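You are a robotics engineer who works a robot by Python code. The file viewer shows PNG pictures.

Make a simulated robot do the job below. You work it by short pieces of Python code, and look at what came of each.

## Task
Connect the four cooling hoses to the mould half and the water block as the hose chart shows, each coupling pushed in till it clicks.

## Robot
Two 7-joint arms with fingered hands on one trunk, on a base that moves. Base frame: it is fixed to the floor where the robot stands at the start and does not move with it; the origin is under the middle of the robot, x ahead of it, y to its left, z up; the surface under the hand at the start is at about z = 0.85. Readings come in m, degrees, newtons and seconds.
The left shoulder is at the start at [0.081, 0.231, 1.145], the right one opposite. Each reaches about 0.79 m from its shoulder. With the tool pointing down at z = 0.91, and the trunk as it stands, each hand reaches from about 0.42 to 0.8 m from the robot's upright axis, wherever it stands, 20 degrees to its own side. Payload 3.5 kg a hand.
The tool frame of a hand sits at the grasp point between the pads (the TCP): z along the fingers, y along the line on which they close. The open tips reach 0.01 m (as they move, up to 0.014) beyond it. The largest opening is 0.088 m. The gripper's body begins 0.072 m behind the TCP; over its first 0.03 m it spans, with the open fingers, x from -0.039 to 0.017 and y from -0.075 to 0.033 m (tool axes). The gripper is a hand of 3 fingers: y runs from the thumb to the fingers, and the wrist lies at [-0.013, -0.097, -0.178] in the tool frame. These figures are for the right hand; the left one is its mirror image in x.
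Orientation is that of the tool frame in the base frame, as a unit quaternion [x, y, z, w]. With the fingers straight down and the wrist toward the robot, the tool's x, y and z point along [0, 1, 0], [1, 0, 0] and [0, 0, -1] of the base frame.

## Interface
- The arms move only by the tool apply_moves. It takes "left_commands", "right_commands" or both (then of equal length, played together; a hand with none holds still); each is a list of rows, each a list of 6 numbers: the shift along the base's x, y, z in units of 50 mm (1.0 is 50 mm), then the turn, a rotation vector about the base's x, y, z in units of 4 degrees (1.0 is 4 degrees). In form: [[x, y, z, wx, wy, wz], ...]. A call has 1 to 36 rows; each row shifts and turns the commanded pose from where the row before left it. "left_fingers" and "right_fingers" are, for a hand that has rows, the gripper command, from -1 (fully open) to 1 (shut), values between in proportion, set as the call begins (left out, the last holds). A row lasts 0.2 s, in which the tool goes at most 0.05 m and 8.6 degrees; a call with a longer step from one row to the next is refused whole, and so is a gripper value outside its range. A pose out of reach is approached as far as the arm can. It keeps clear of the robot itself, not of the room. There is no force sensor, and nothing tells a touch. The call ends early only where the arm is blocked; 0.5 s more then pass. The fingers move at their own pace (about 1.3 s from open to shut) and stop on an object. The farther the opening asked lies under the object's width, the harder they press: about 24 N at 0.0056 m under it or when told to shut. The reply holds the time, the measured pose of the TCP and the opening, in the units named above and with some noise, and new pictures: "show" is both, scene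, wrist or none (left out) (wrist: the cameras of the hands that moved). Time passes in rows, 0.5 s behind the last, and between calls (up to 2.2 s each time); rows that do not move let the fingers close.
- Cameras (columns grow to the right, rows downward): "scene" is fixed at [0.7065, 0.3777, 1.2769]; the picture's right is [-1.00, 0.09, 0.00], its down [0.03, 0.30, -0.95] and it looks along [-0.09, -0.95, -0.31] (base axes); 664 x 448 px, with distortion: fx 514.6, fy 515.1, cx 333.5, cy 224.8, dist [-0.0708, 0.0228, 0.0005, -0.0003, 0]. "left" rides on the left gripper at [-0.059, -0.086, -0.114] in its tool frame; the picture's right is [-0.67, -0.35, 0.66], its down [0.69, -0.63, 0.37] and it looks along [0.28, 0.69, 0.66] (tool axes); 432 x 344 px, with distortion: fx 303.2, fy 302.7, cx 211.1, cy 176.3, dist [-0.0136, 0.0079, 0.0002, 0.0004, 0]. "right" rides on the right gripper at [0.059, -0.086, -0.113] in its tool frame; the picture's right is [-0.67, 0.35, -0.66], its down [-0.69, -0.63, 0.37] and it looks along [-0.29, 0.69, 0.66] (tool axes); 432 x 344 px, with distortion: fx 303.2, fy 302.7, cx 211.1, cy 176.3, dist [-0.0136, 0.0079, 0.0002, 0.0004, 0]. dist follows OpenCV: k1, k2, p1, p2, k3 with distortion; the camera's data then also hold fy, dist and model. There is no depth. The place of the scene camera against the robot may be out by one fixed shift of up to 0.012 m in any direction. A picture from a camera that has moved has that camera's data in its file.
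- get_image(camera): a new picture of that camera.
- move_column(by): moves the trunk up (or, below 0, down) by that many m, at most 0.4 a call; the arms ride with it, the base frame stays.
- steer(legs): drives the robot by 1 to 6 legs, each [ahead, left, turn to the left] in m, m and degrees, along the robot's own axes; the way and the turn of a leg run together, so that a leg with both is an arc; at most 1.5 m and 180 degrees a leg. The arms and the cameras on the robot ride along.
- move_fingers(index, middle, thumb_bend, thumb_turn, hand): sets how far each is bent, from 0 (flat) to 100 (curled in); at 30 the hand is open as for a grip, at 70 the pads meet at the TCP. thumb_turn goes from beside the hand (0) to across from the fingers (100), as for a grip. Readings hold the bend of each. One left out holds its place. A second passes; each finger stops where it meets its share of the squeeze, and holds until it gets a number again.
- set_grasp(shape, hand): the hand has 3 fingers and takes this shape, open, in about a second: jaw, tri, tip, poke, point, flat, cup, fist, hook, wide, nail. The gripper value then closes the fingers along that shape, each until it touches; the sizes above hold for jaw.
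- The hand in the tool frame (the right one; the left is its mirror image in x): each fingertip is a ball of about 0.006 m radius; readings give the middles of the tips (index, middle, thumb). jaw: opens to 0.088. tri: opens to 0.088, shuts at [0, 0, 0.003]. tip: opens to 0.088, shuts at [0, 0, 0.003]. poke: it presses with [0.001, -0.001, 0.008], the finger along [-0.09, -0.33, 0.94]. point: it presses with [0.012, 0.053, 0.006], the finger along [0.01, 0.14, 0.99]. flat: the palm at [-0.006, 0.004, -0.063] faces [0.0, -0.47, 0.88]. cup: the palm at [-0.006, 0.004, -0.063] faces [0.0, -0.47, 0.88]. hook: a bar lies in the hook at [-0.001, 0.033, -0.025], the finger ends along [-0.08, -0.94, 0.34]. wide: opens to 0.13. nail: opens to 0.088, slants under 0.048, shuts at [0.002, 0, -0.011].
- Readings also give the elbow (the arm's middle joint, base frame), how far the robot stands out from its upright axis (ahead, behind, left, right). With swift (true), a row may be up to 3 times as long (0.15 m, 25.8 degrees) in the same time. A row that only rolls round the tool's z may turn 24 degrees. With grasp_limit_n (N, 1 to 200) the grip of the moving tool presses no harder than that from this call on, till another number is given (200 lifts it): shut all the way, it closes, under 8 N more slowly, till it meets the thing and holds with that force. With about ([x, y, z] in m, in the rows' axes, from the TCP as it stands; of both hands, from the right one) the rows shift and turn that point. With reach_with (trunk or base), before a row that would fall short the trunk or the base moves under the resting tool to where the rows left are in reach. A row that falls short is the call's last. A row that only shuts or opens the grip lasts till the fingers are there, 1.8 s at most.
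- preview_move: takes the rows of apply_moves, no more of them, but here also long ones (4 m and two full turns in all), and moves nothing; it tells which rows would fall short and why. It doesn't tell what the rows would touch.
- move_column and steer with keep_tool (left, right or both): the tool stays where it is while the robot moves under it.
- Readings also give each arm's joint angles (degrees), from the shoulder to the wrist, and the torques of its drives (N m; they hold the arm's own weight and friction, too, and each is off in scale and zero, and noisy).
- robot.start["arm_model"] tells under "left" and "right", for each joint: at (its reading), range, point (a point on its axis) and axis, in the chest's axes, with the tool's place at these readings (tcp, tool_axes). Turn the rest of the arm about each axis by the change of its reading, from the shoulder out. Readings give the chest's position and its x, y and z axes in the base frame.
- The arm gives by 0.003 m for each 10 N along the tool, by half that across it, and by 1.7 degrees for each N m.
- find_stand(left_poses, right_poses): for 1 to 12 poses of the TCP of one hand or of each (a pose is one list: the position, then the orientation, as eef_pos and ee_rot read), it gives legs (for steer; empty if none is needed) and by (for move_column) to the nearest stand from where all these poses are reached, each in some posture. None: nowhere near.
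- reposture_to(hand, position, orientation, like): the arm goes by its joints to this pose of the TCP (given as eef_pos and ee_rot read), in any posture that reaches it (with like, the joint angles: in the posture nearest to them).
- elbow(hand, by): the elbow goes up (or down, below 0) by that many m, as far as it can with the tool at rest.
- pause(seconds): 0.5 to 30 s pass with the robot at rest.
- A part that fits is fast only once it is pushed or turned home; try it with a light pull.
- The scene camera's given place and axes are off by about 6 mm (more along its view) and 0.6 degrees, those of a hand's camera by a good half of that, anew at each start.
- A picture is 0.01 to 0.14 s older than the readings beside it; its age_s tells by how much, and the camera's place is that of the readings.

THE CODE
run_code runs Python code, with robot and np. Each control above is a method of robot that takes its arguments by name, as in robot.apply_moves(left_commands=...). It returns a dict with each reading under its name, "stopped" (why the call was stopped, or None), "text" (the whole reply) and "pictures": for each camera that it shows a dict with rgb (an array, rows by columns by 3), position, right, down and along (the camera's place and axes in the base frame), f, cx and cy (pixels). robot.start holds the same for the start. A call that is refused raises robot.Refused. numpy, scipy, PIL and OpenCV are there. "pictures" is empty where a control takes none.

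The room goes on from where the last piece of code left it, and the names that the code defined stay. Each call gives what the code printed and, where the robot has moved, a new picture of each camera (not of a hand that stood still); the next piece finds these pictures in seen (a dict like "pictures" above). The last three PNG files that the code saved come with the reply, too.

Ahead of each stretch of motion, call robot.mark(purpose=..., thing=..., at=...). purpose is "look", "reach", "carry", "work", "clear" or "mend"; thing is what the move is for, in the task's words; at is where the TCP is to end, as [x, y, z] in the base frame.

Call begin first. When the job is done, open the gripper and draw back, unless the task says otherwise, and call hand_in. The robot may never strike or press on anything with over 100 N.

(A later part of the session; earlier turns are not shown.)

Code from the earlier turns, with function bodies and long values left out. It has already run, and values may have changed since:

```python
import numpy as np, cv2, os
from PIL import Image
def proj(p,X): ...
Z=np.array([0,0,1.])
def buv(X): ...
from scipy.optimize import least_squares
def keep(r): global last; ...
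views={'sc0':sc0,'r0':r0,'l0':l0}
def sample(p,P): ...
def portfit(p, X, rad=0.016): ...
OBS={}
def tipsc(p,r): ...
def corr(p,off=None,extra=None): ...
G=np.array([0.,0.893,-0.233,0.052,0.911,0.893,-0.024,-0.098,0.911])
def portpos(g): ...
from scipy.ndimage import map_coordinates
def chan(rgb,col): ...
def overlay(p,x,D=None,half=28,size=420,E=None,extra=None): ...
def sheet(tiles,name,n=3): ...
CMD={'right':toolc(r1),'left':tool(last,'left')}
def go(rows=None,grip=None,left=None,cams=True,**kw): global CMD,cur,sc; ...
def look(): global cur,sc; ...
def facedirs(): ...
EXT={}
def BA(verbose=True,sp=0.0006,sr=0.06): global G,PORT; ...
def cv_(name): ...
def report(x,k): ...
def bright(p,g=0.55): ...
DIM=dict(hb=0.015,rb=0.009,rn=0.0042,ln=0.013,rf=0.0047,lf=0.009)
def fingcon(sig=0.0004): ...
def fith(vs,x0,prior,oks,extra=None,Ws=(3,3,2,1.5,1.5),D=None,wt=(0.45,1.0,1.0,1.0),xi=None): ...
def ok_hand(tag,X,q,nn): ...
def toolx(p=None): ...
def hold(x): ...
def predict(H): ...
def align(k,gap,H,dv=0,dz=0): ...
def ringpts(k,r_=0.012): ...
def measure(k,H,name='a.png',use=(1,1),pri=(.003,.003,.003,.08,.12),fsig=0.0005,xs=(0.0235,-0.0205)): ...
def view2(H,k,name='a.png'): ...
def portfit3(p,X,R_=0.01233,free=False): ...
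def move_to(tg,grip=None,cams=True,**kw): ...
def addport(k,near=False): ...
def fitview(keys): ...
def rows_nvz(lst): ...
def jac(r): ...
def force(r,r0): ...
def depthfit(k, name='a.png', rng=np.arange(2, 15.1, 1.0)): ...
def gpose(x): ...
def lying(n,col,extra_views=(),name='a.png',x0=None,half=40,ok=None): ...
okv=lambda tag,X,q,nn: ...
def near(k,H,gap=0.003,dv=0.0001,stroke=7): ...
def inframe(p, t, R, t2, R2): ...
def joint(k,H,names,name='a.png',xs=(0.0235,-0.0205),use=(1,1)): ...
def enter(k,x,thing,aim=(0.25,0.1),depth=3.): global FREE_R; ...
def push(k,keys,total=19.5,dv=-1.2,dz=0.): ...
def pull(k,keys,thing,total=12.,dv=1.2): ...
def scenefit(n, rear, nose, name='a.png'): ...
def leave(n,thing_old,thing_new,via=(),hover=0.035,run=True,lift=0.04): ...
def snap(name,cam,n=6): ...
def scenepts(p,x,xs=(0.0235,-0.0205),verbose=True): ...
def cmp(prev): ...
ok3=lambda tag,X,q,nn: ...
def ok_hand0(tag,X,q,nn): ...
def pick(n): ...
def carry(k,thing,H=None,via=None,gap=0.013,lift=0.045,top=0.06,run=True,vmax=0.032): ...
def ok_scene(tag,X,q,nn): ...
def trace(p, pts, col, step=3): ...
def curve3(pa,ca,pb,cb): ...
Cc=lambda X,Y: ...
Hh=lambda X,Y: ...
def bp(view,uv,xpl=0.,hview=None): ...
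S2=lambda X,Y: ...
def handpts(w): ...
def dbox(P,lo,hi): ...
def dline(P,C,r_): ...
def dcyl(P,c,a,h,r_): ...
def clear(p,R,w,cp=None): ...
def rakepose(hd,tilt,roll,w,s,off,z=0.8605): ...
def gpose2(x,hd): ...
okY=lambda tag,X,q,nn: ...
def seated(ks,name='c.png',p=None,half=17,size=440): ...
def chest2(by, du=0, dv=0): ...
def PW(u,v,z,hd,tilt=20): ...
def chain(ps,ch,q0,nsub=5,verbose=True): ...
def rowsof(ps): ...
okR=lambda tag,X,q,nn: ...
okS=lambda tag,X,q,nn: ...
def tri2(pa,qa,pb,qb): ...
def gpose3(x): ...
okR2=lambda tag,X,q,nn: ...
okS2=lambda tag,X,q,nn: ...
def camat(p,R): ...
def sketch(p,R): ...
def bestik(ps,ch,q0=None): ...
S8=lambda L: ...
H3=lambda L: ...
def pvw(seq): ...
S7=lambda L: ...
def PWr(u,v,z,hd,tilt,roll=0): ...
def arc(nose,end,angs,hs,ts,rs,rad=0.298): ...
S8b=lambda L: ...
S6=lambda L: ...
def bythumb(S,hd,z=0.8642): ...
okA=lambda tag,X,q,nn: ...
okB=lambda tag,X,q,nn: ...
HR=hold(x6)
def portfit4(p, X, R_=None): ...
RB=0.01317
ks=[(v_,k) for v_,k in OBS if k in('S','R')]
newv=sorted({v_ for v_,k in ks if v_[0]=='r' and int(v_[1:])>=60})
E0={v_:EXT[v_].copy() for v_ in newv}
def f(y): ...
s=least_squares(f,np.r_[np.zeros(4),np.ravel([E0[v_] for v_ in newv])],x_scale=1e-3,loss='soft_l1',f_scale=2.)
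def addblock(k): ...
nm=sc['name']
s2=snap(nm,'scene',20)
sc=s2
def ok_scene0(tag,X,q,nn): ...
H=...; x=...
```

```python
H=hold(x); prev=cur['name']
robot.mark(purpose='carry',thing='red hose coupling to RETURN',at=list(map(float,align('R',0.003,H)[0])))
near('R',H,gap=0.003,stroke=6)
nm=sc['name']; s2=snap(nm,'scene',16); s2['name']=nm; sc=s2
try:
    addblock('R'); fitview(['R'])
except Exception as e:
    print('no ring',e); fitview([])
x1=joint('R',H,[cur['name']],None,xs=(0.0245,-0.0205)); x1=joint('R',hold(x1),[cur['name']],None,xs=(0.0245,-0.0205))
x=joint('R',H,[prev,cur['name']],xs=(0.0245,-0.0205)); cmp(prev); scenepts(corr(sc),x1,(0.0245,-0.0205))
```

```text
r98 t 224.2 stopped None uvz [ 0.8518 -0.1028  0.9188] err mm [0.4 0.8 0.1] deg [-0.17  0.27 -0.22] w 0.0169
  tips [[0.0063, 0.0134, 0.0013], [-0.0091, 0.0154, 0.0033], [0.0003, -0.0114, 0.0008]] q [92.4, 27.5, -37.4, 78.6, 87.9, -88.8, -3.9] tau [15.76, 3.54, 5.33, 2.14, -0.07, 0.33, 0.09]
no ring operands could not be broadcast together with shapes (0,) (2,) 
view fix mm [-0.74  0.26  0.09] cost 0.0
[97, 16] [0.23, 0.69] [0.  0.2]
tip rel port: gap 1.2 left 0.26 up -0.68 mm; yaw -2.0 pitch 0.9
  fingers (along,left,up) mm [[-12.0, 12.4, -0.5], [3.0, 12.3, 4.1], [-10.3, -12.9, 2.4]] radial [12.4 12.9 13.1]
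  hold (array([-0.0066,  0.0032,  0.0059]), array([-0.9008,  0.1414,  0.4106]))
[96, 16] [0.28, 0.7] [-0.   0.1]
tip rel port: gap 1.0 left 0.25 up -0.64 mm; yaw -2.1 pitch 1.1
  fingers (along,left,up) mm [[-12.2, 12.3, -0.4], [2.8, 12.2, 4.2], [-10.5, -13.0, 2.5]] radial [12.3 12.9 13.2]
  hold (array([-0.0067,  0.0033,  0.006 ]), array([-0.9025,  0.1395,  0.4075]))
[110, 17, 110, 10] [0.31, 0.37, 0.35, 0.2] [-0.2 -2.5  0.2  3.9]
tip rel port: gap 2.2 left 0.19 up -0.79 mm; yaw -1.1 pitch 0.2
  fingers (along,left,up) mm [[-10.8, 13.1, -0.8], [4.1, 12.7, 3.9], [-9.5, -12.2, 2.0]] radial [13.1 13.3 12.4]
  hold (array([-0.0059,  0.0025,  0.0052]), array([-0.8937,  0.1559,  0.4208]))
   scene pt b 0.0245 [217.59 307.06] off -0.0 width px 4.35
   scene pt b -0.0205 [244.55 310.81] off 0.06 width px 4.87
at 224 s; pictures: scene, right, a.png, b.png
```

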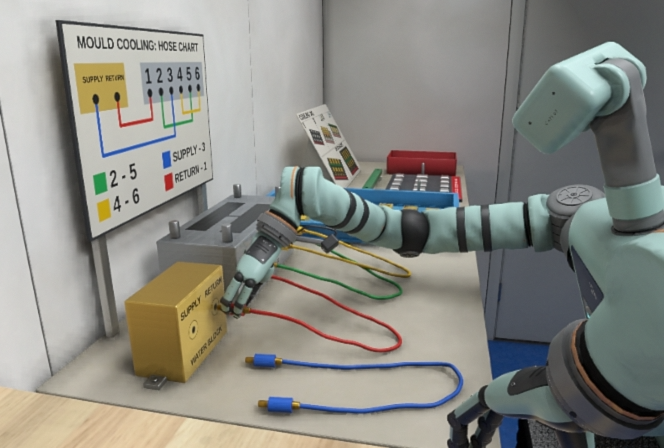

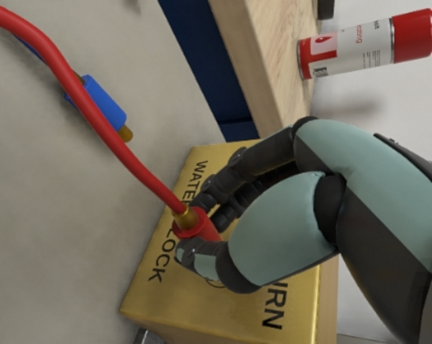

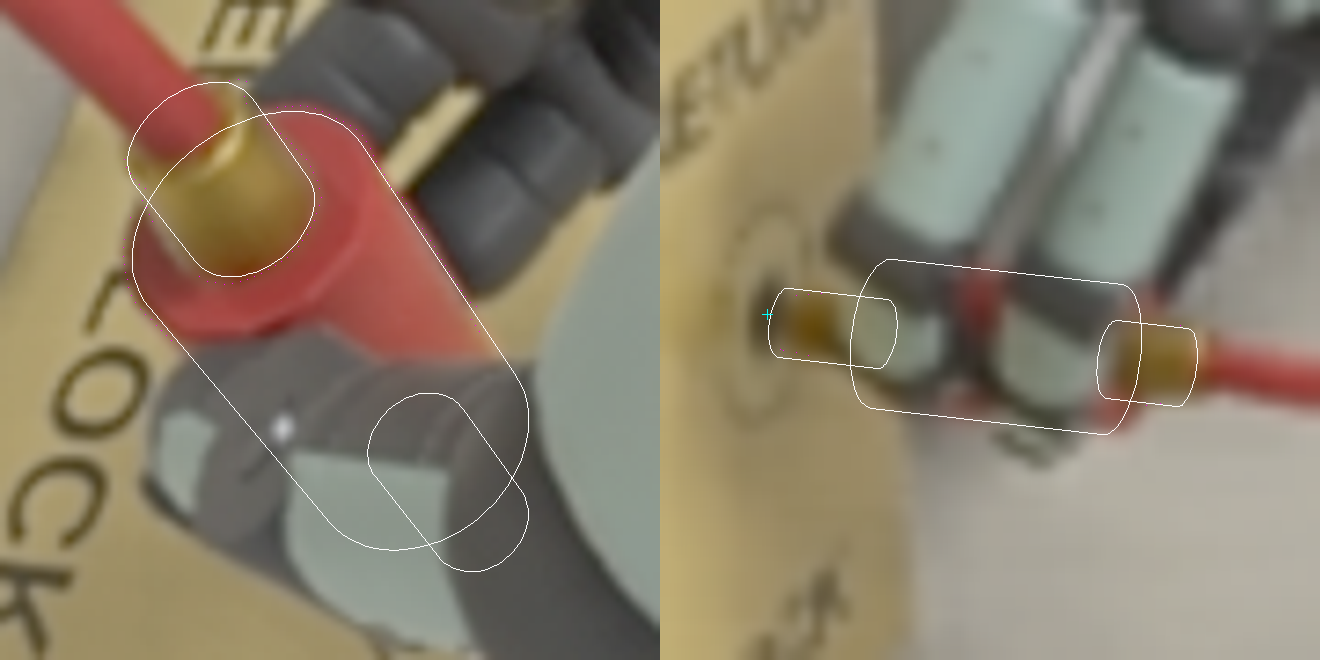

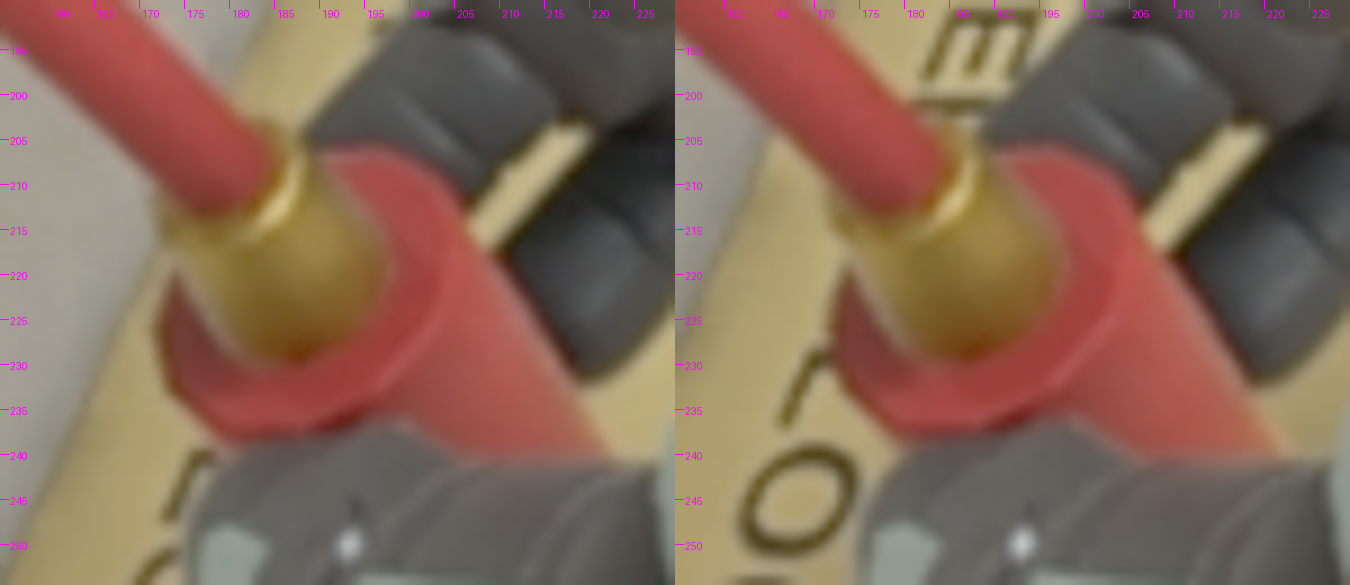

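```python
def facetex(p,GV,GZ,k='R'):
    n,v,_=facedirs(); return sample(p,PORT[k]+GV[...,None]*v+GZ[...,None]*Z)
def hp(p):
    rgb=p['rgb'].astype(np.float32); lum=rgb[...,0]+rgb[...,1]; br=((chan(rgb,'yellow')/np.maximum(lum,1)>0.14)&(abs(rgb[...,0]-rgb[...,1])<0.2*lum)).astype(np.uint8)
    br=cv2.morphologyEx(br,cv2.MORPH_CLOSE,np.ones((4,4),np.uint8)); m=cv2.erode(br,np.ones((5,5),np.uint8)).astype(np.float32)
    bg=cv2.GaussianBlur(lum*m,(0,0),4)/np.maximum(cv2.GaussianBlur(m,(0,0),4),1e-3); return cv2.GaussianBlur(lum/np.maximum(bg,1)-1,(0,0),0.7),m
def facefix(nm,ref,k='R',vr=(-0.034,0.11),zr=(-0.061,0.051),dbg='c.png'):
    n,v,_=facedirs(); GV,GZ=np.meshgrid(np.arange(*vr,0.0004),np.arange(*zr,0.0004)); P=(PORT[k]+GV[...,None]*v+GZ[...,None]*Z).reshape(-1,3)
    (Ia,Ma),(Ib,Mb)=hp(views[ref]),hp(views[nm]); sm=lambda I,uv:map_coordinates(I,[uv[:,1],uv[:,0]],order=1,cval=0.)
    e0=EXT[nm].copy(); ua=proj(cv_(ref),P); ub=proj(cv_(nm),P); A_=sm(Ia,ua); ok=(sm(Ma,ua)>0.99)&(sm(cv2.erode(Mb,np.ones((5,5),np.uint8)),ub)>0.99)
    near_=cv2.dilate((A_.reshape(GV.shape)<-0.08).astype(np.uint8),np.ones((7,7),np.uint8)).ravel()>0; ok&=near_; P1=P[ok]; A1=A_[ok]
    def f(e): return np.r_[(sm(Ib,proj(corr(views[nm],extra=e),P1))-A1)/0.04*np.sqrt(150/len(A1)),(e[:3]-e0[:3])/0.0006,e[3:]/np.radians(0.08)]
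    s=least_squares(lambda y:f(y*1e-3),e0*1e3,jac=lambda y:np.stack([(f((y+d)*1e-3)-f((y-d)*1e-3))/0.2 for d in np.eye(6)*0.1],1)); e=s.x*1e-3
    d=proj(corr(views[nm],extra=e),PORT[k])[0]-proj(cv_(nm),PORT[k])[0]; EXT[nm]=e; print('face fix mm',np.round(e[:3]*1e3,2),np.round(np.degrees(e[3:]),3),'port px shift',np.round(d,2),'n',len(A1),'cost',round(0.5*(f(e0)**2).sum(),1),'->',round(s.cost,1))
    if dbg:
        B_=sm(Ib,proj(cv_(nm),P)); im=np.stack([A_,B_,B_],1).reshape(*GV.shape,3)*ok.reshape(GV.shape)[...,None]; Image.fromarray(np.clip(200+400*im[::-1,::-1],0,255).astype(np.uint8)).resize((GV.shape[1]*2,GV.shape[0]*2)).save(dbg)
facefix('r98','r97')
def joint2(k,H,names,xs=(0.0245,-0.021),name='a.png'):
    for it in range(2): x=joint(k,H,names,name if it else None,xs=xs); H=hold(x)
    return x
xp=predict(H); report(xp,'R'); scenepts(corr(sc),xp,(0.0245,-0.021))
x=joint2('R',H,[prev,cur['name']])
```

```text
face fix mm [-1.12  0.46 -0.72] [ 0.187 -0.077 -0.072] port px shift [0.89 0.35] n 4210 cost 776.4 -> 112.9
tip rel port: gap 3.6 left 0.16 up -0.90 mm; yaw -0.0 pitch -0.3
  fingers (along,left,up) mm [[-9.2, 13.9, -1.1], [5.7, 13.2, 3.8], [-8.4, -11.5, 1.8]] radial [13.9 13.8 11.6]
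   scene pt b 0.0245 [219.19 307.36] off 0.1 width px 4.7
   scene pt b -0.021 [246.79 310.77] off 0.93 width px 4.56
[110, 17, 111, 11] [0.33, 0.35, 0.34, 0.19] [-0.4 -2.   0.5  3.5]
tip rel port: gap 3.1 left -0.03 up -1.01 mm; yaw -0.9 pitch 0.0
  fingers (along,left,up) mm [[-9.8, 13.5, -0.7], [5.1, 13.1, 4.1], [-8.6, -11.8, 2.1]] radial [13.5 13.7 12. ]
  hold (array([-0.0058,  0.0025,  0.0052]), array([-0.8928,  0.1567,  0.4222]))
[110, 17, 111, 11] [0.33, 0.35, 0.34, 0.17] [-0.5 -2.1  0.5  3.5]
tip rel port: gap 3.1 left -0.06 up -0.99 mm; yaw -0.9 pitch 0.0
  fingers (along,left,up) mm [[-9.8, 13.5, -0.7], [5.1, 13.1, 4.1], [-8.6, -11.8, 2.1]] radial [13.5 13.7 12. ]
  hold (array([-0.0058,  0.0025,  0.0052]), array([-0.8931,  0.156 ,  0.4219]))
at 224 s; pictures: c.png, a.png
```

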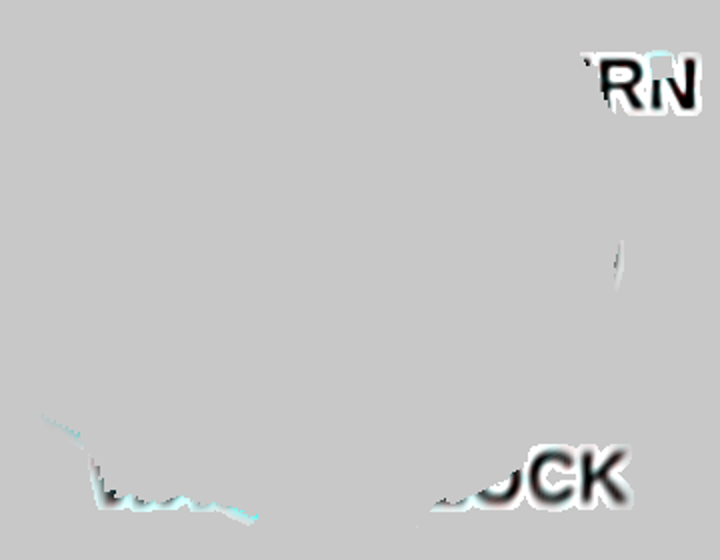

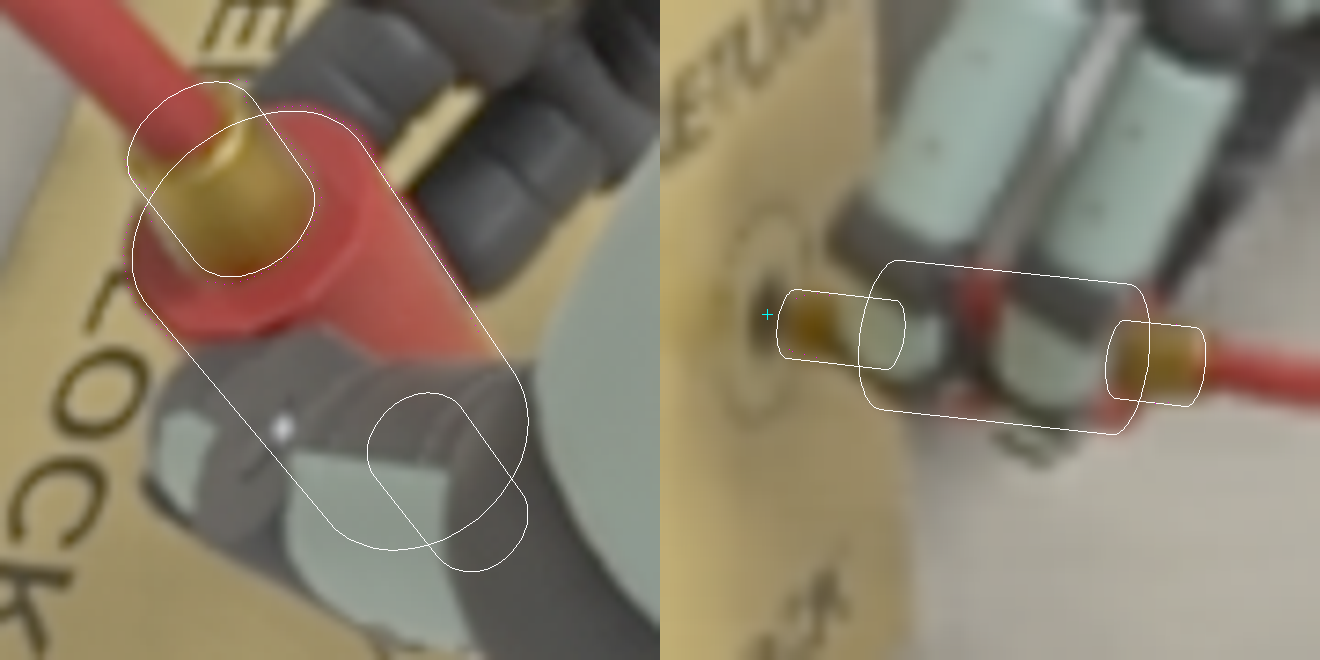

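```python
xe=x.copy(); xe[:3]=0.6*x[:3]+0.4*xp[:3]; xe[3:]=0.6*x[3:]+0.4*xp[3:]; report(xe,'R'); H=hold(xe); prev=cur['name']
enter('R',xe,'red hose coupling into RETURN',depth=4.,aim=(0.25,0))
fitview([]); facefix(cur['name'],prev,dbg=None); report(predict(H),'R'); cmp(prev)
sheet([overlay(bright(cv_(cur['name'])),predict(H),half=45,size=600),overlay(bright(corr(sc),.7),predict(H),half=26,size=600,extra=[PORT['R']])],'a.png',2)
```

```text
tip rel port: gap 3.3 left 0.03 up -0.95 mm; yaw -0.6 pitch -0.1
  fingers (along,left,up) mm [[-9.5, 13.6, -0.9], [5.3, 13.1, 4.0], [-8.5, -11.7, 2.0]] radial [13.7 13.7 11.9]
trim 0.22 0.95
r99 t 225.3 stopped None uvz [ 0.8584 -0.1038  0.9182] err mm [ 0.2 -0.4 -0.6] deg [ 0.04 -0.1  -0.15] w 0.0169
  tips [[0.0063, 0.0134, 0.0013], [-0.0091, 0.0154, 0.0033], [-0.0003, -0.0129, 0.0015]] q [93.1, 26.9, -37.2, 76.2, 87.9, -88.2, -5.7] tau [15.88, 4.05, 5.37, 1.21, -0.45, 0.25, -0.04]
force [ 2.5 -0.1 -0.4]
view fix mm [ 0.09 -0.5   0.26] cost 0.0
face fix mm [ 0.35 -0.97 -0.58] [ 0.158 -0.064 -0.057] port px shift [-0.22  1.31] n 6997 cost 1814.5 -> 192.7
tip rel port: gap -3.1 left 0.63 up -0.13 mm; yaw -0.5 pitch -0.1
  fingers (along,left,up) mm [[-9.3, 12.1, -2.2], [5.6, 11.6, 2.6], [-7.7, -14.8, 0.3]] radial [12.3 11.9 14.8]
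at 225 s; pictures: scene, right, b.png, a.png
```

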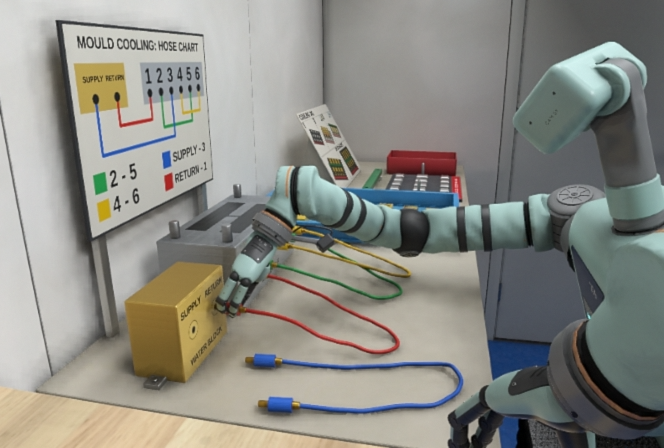

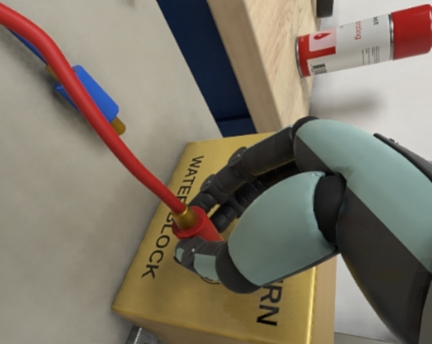

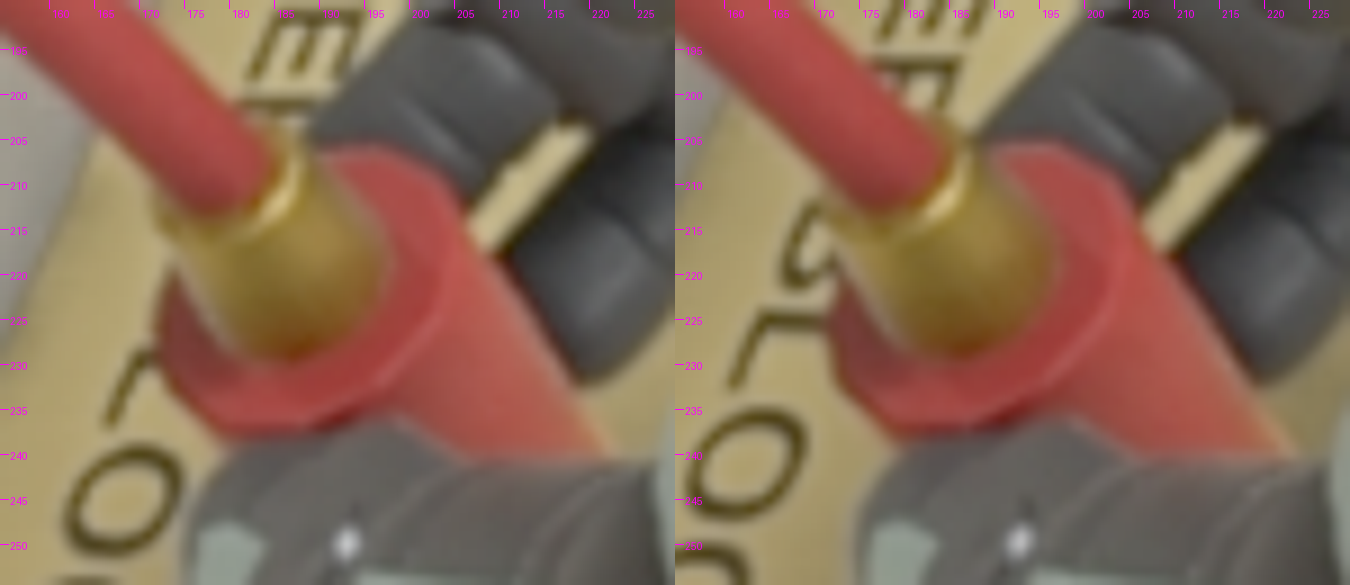

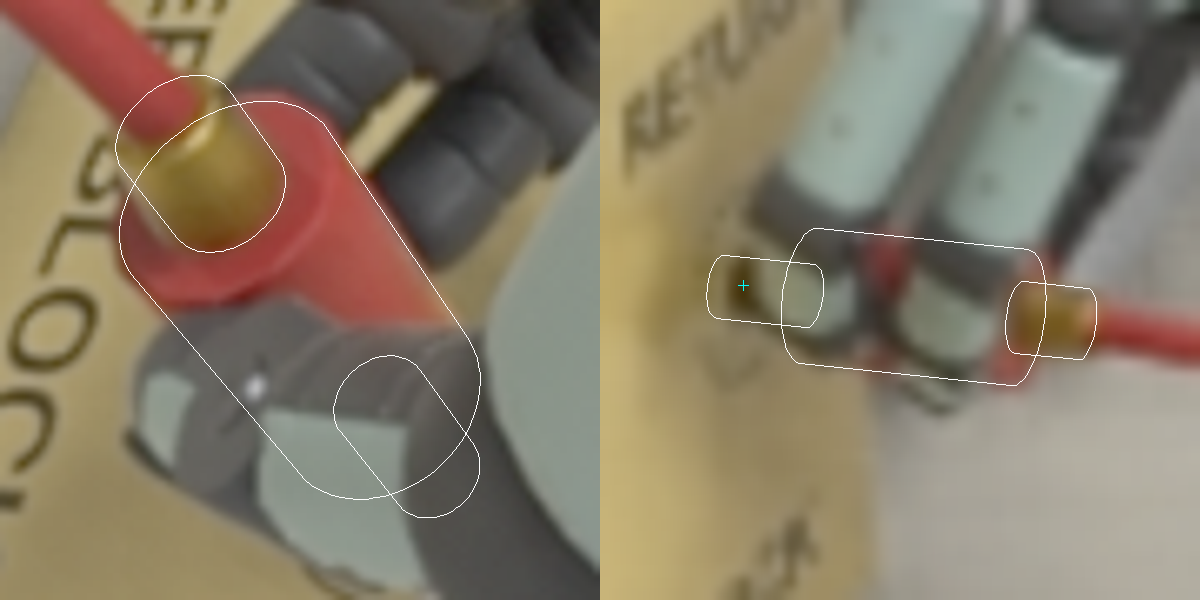

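```python
n_,v_,_=facedirs(); t,R=toolx(); print(clear(t+0.011*n_,R,0.016)); prev=cur['name']
total=17.5; dv=-0.6; dz=-0.3
r=go(rows_nvz([(total*f,dv*f,dz*f) for f in (0.15,0.2,0.2,0.2,0.15,0.1)])); print('force',force(last,FREE_R))
fitview([]); facefix(cur['name'],prev,dbg=None); report(predict(H),'R'); cmp(prev)
print(depthfit('R'))
```

```text
{'mould': '64 flange', 'block': '3 middle', 'pin': '71 flange', 'table': '56 index', 'redcpl': '96 thumb', 'redhose': '101 thumb', 'greenhose': '138 cam'}
r100 t 226.7 stopped None uvz [ 0.8694 -0.1011  0.9193] err mm [-6.3  2.9  0.7] deg [0.16 0.14 0.31] w 0.017
  tips [[0.0047, 0.0128, 0.003], [-0.0097, 0.0142, 0.0025], [0.0042, -0.0116, 0.0021]] q [94.4, 25.4, -36.5, 70.5, 88.3, -86.8, -10.2] tau [15.61, 9.77, 5.95, -2.69, -3.34, 0.01, -0.47]
force [19.5 -1.9 -1.3]
view fix mm [ 0.38  0.46 -0.27] cost 0.0
face fix mm [ 0.84  0.43 -1.23] [ 0.058  0.027 -0.058] port px shift [-1.03 -0.04] n 7482 cost 463.1 -> 79.6
tip rel port: gap -15.0 left 2.15 up 1.75 mm; yaw -0.2 pitch -0.2
  fingers (along,left,up) mm [[-8.2, 12.6, -3.9], [4.6, 11.9, 2.7], [-12.1, -11.5, -3.1]] radial [13.2 12.2 11.9]
search 8.0 [126, 7] [0.19, 0.34]
tip rel port: gap -9.3 left -0.01 up 0.19 mm; yaw -2.9 pitch -1.2
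  fingers (along,left,up) mm [[-3.2, 13.3, -2.9], [9.6, 13.2, 4.0], [-6.0, -10.9, -2.1]] radial [13.7 13.8 11.1]
[ 0.8015 -0.3559  0.9175 -0.3571 -0.0218]
at 227 s; pictures: scene, right, b.png, a.png
```

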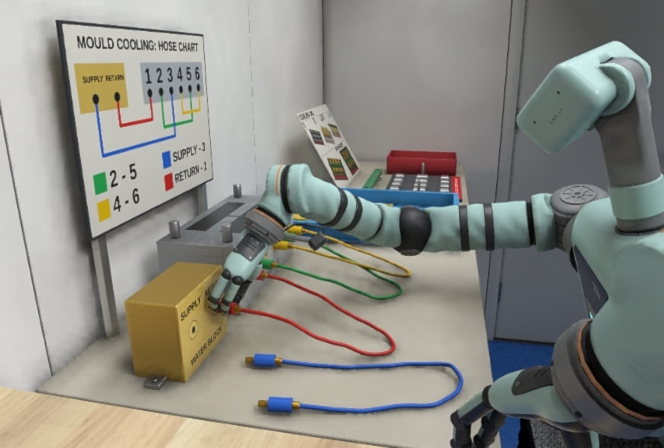

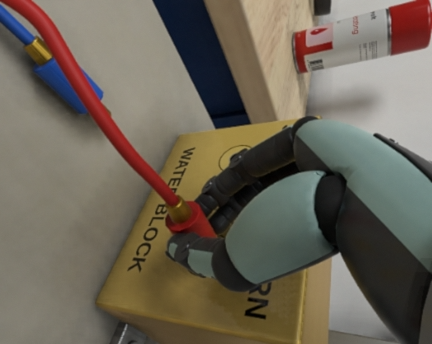

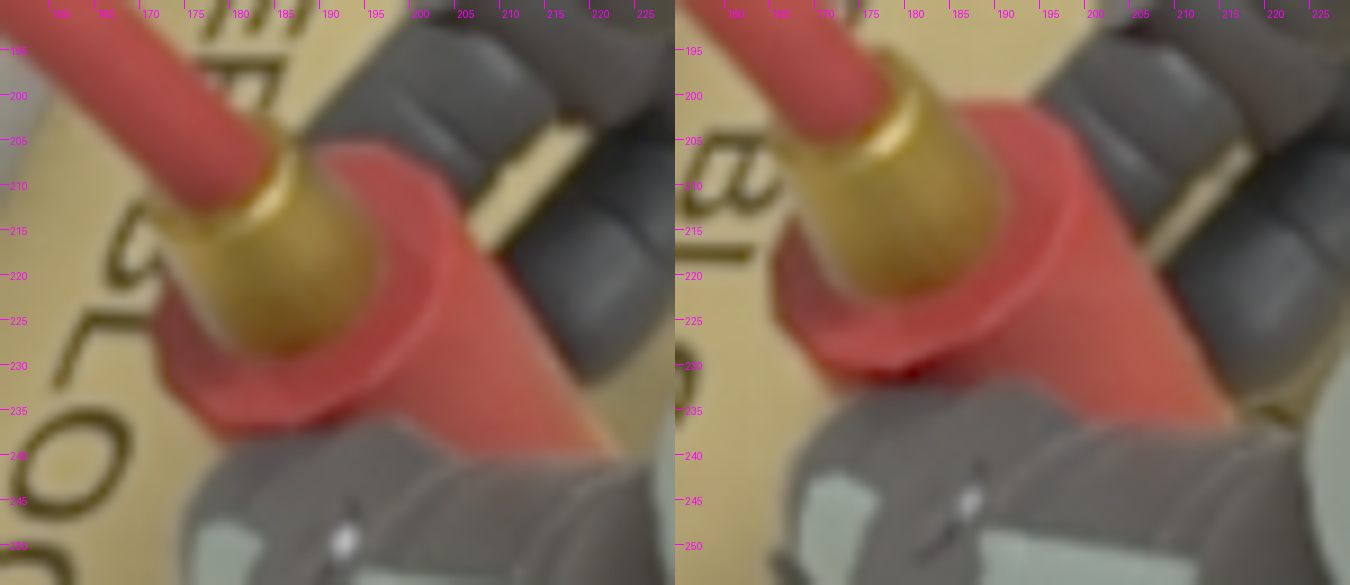

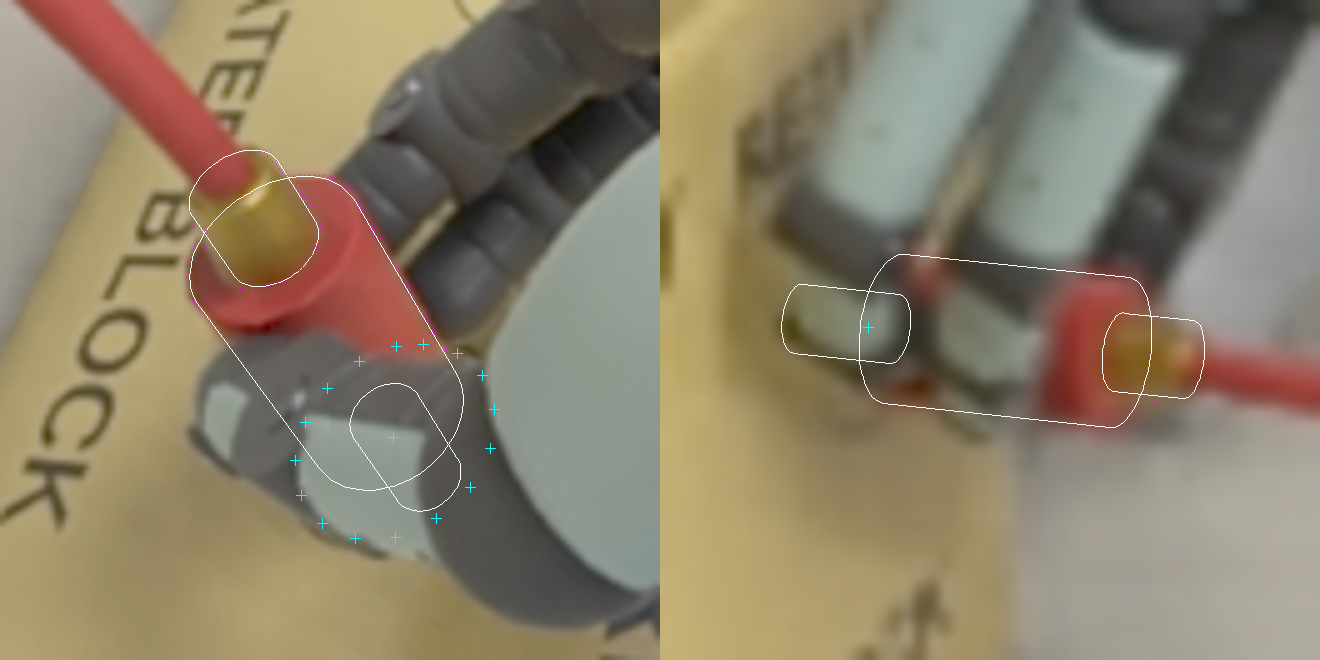

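```python
prev=cur['name']
r=go(rows_nvz([(0.2,-1.3,-0.6),(0.2,-1.3,-0.6)])); print('force',force(last,FREE_R))
fitview([]); facefix(cur['name'],prev,dbg=None); cmp(prev)
xd=depthfit('R')
```

```text
r101 t 227.6 stopped None uvz [ 0.8731 -0.1041  0.9181] err mm [-3.   2.5  0.7] deg [ 0.22 -0.22  0.26] w 0.0179
  tips [[0.0047, 0.0134, 0.0038], [-0.0103, 0.0147, 0.0033], [0.0042, -0.011, 0.0008]] q [94.1, 25.7, -36.4, 70.9, 88.1, -86.6, -10.4] tau [13.66, 9.0, 5.06, -1.15, -2.13, -0.49, -0.18]
force [ 9.9 -4.4 -2.5]
view fix mm [ 0.24 -0.95 -0.21] cost 0.0
face fix mm [-0.92 -2.06 -2.83] [-0.117  0.568 -0.622] port px shift [-1.66  0.21] n 8677 cost 1471.7 -> 474.5
search 12.0 [131, 7] [0.21, 0.37]
tip rel port: gap -12.2 left 0.20 up 0.34 mm; yaw -0.7 pitch 0.4
  fingers (along,left,up) mm [[-1.5, 11.8, -4.1], [11.9, 11.0, 2.8], [-6.0, -12.2, -1.4]] radial [12.5 11.3 12.2]
at 228 s; pictures: scene, b.png, a.png
```

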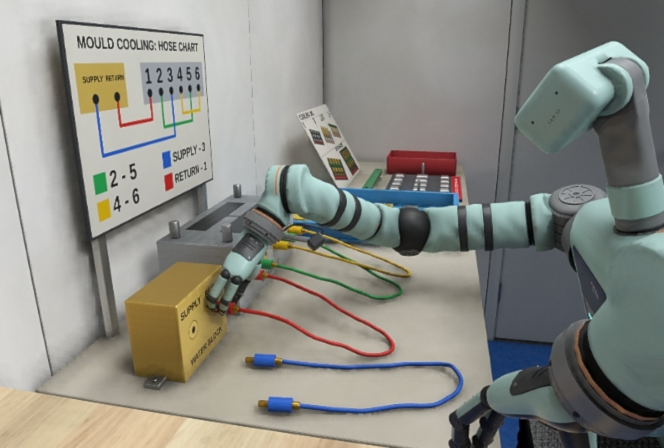

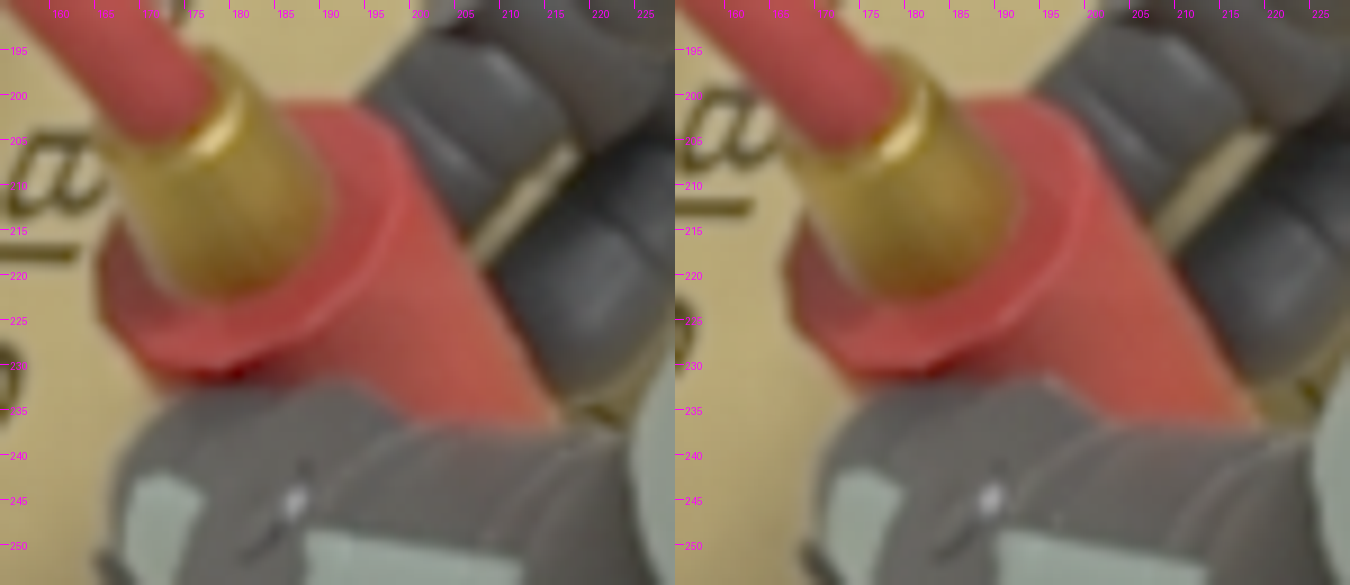

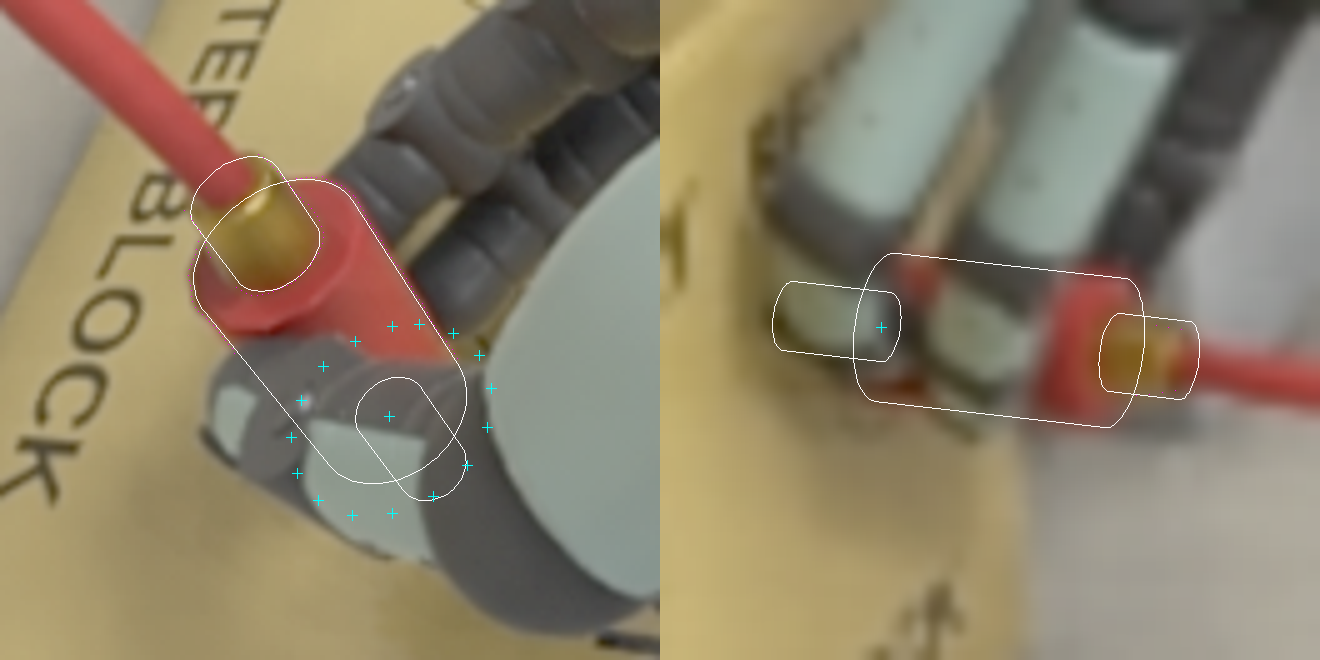

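```python
print(cur['name'], sc['name'])
seated(['1','R'] if '1' in PORT else [1,'R'])
Image.fromarray(cur['rgb']).resize((1296,1032),Image.LANCZOS).save('b.png')
Image.fromarray(sc['rgb']).resize((1328,896),Image.LANCZOS).save('c.png')
print(PORT.keys())
```

```text
r101 sc101
dict_keys([1, 2, 3, 4, 5, 6, 'S', 'R'])
at 228 s; pictures: b.png, c.png
```

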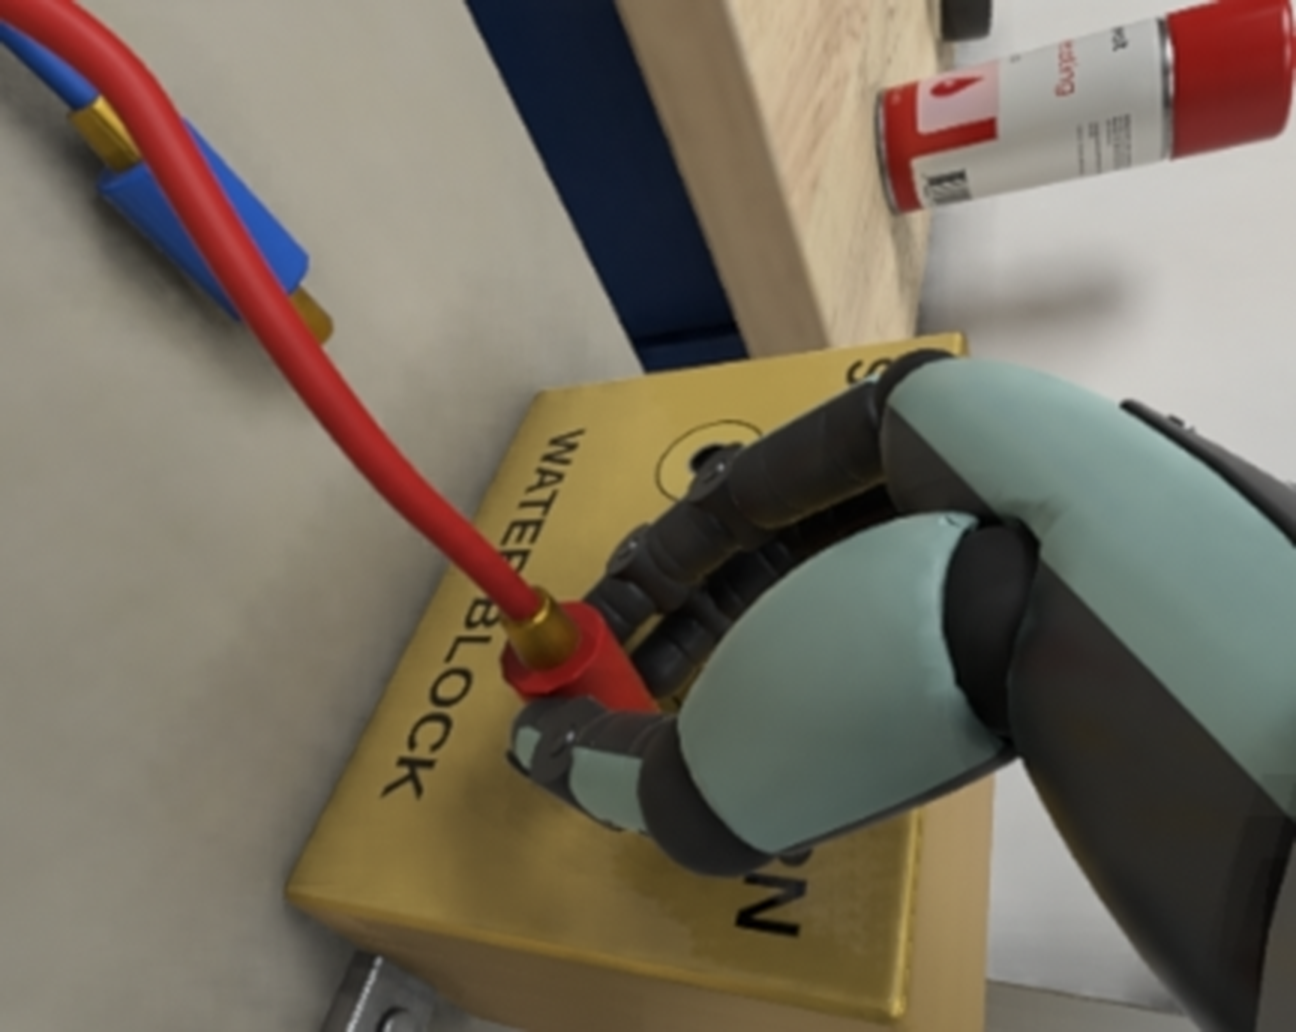

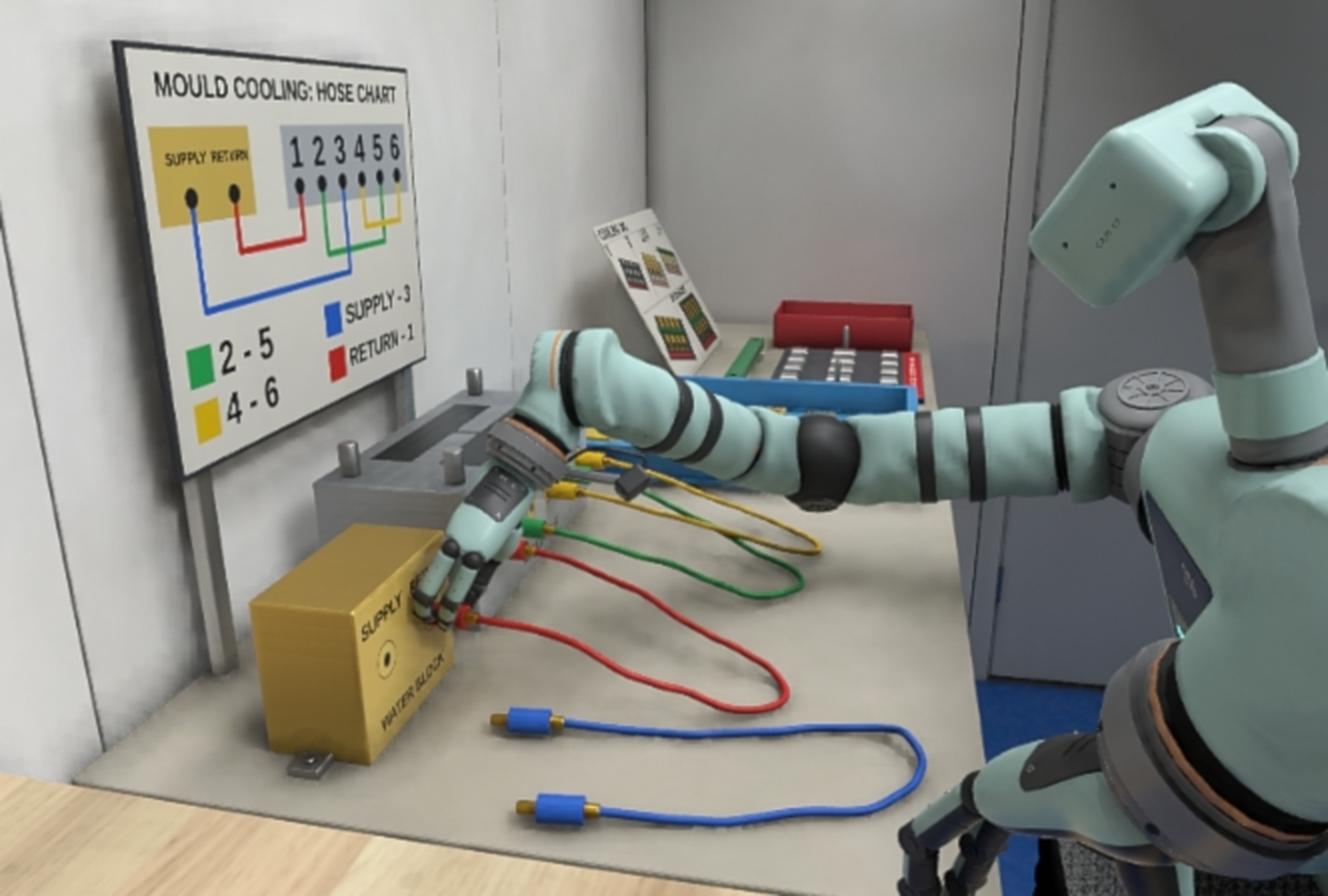

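```python
seated([1,'R',2],name='a.png',half=20,size=500)
print(force(last,FREE_R), buv(toolx()[0]), buv(CMD['right'][0]))
print(last['right_fingertips'], [buv(np.array(t)) for t in tipsc(cur,last)])
```

```text
[ 9.9 -4.4 -2.5] [ 0.8704 -0.1043  0.9203] [ 0.876  -0.1067  0.9174]
[[0.0047, 0.0134, 0.0038], [-0.0103, 0.0147, 0.0033], [0.0042, -0.011, 0.0008]] [array([ 0.8728, -0.0904,  0.9128]), array([ 0.8861, -0.0915,  0.9197]), array([ 0.8678, -0.1143,  0.9155])]
at 228 s; pictures: a.png
```

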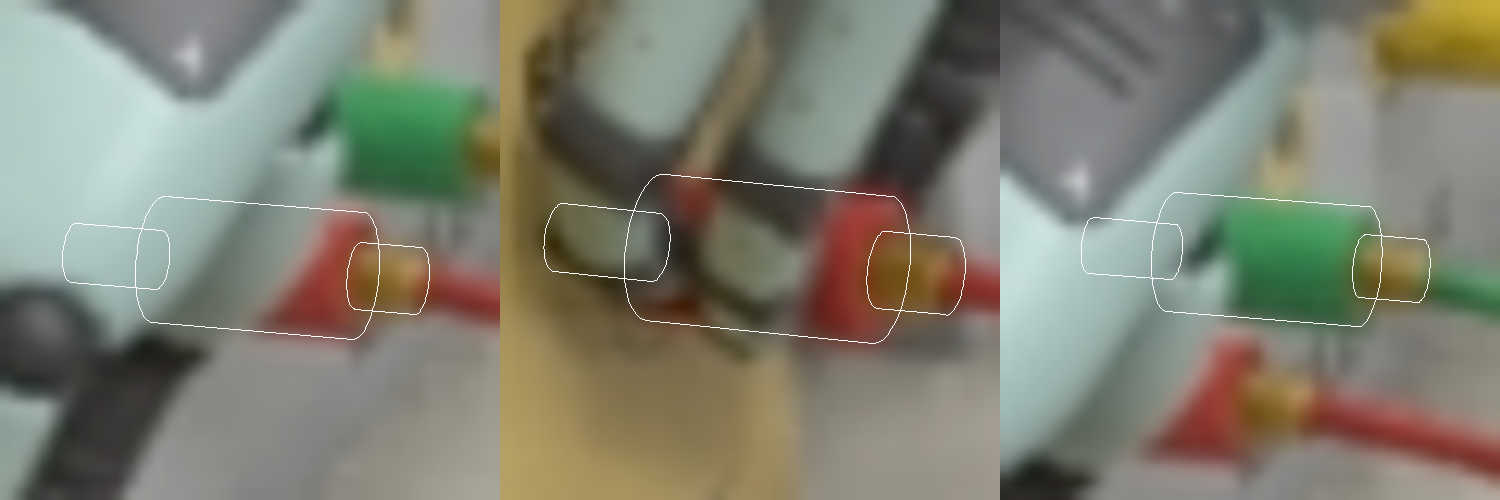

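```python
fitview([]); print(buv(toolx()[0]))
n,v,_=facedirs(); total=7.5
robot.mark(purpose='work',thing='red hose coupling at RETURN',at=list(map(float,CMD['right'][0]-n*total*1e-3)))
r=go(rows_nvz([(-total*f,1.6*f,0.6*f) for f in (0.4,0.4,0.2)])); print('force',force(last,FREE_R))
fitview([]); x=depthfit('R','b.png')
seated([1,'R',2],name='a.png',half=20,size=500)
```

```text
view fix mm [ 0.24 -0.95 -0.21] cost 0.0
[ 0.8724 -0.1035  0.9185]
r102 t 228.7 stopped None uvz [ 0.8693 -0.1044  0.9192] err mm [0.7 0.6 1.2] deg [ 0.36 -0.51 -0.1 ] w 0.0169
  tips [[0.0067, 0.0143, 0.0031], [-0.0081, 0.0163, 0.0027], [0.0008, -0.0117, 0.0007]] q [93.6, 26.3, -36.6, 73.1, 87.5, -86.9, -8.6] tau [13.13, 2.91, 3.41, 2.21, 0.82, -0.25, 0.34]
force [-6.4 -1.7 -4. ]
view fix mm [0.41 0.31 0.45] cost 0.0
search 13.0 [127, 7] [0.28, 0.24]
tip rel port: gap -13.3 left 0.39 up 0.41 mm; yaw 0.1 pitch 1.1
  fingers (along,left,up) mm [[-8.0, 13.1, -2.8], [5.4, 12.7, 3.8], [-8.3, -13.3, 1.6]] radial [13.4 13.2 13.4]
at 229 s; pictures: scene, b.png, a.png
```

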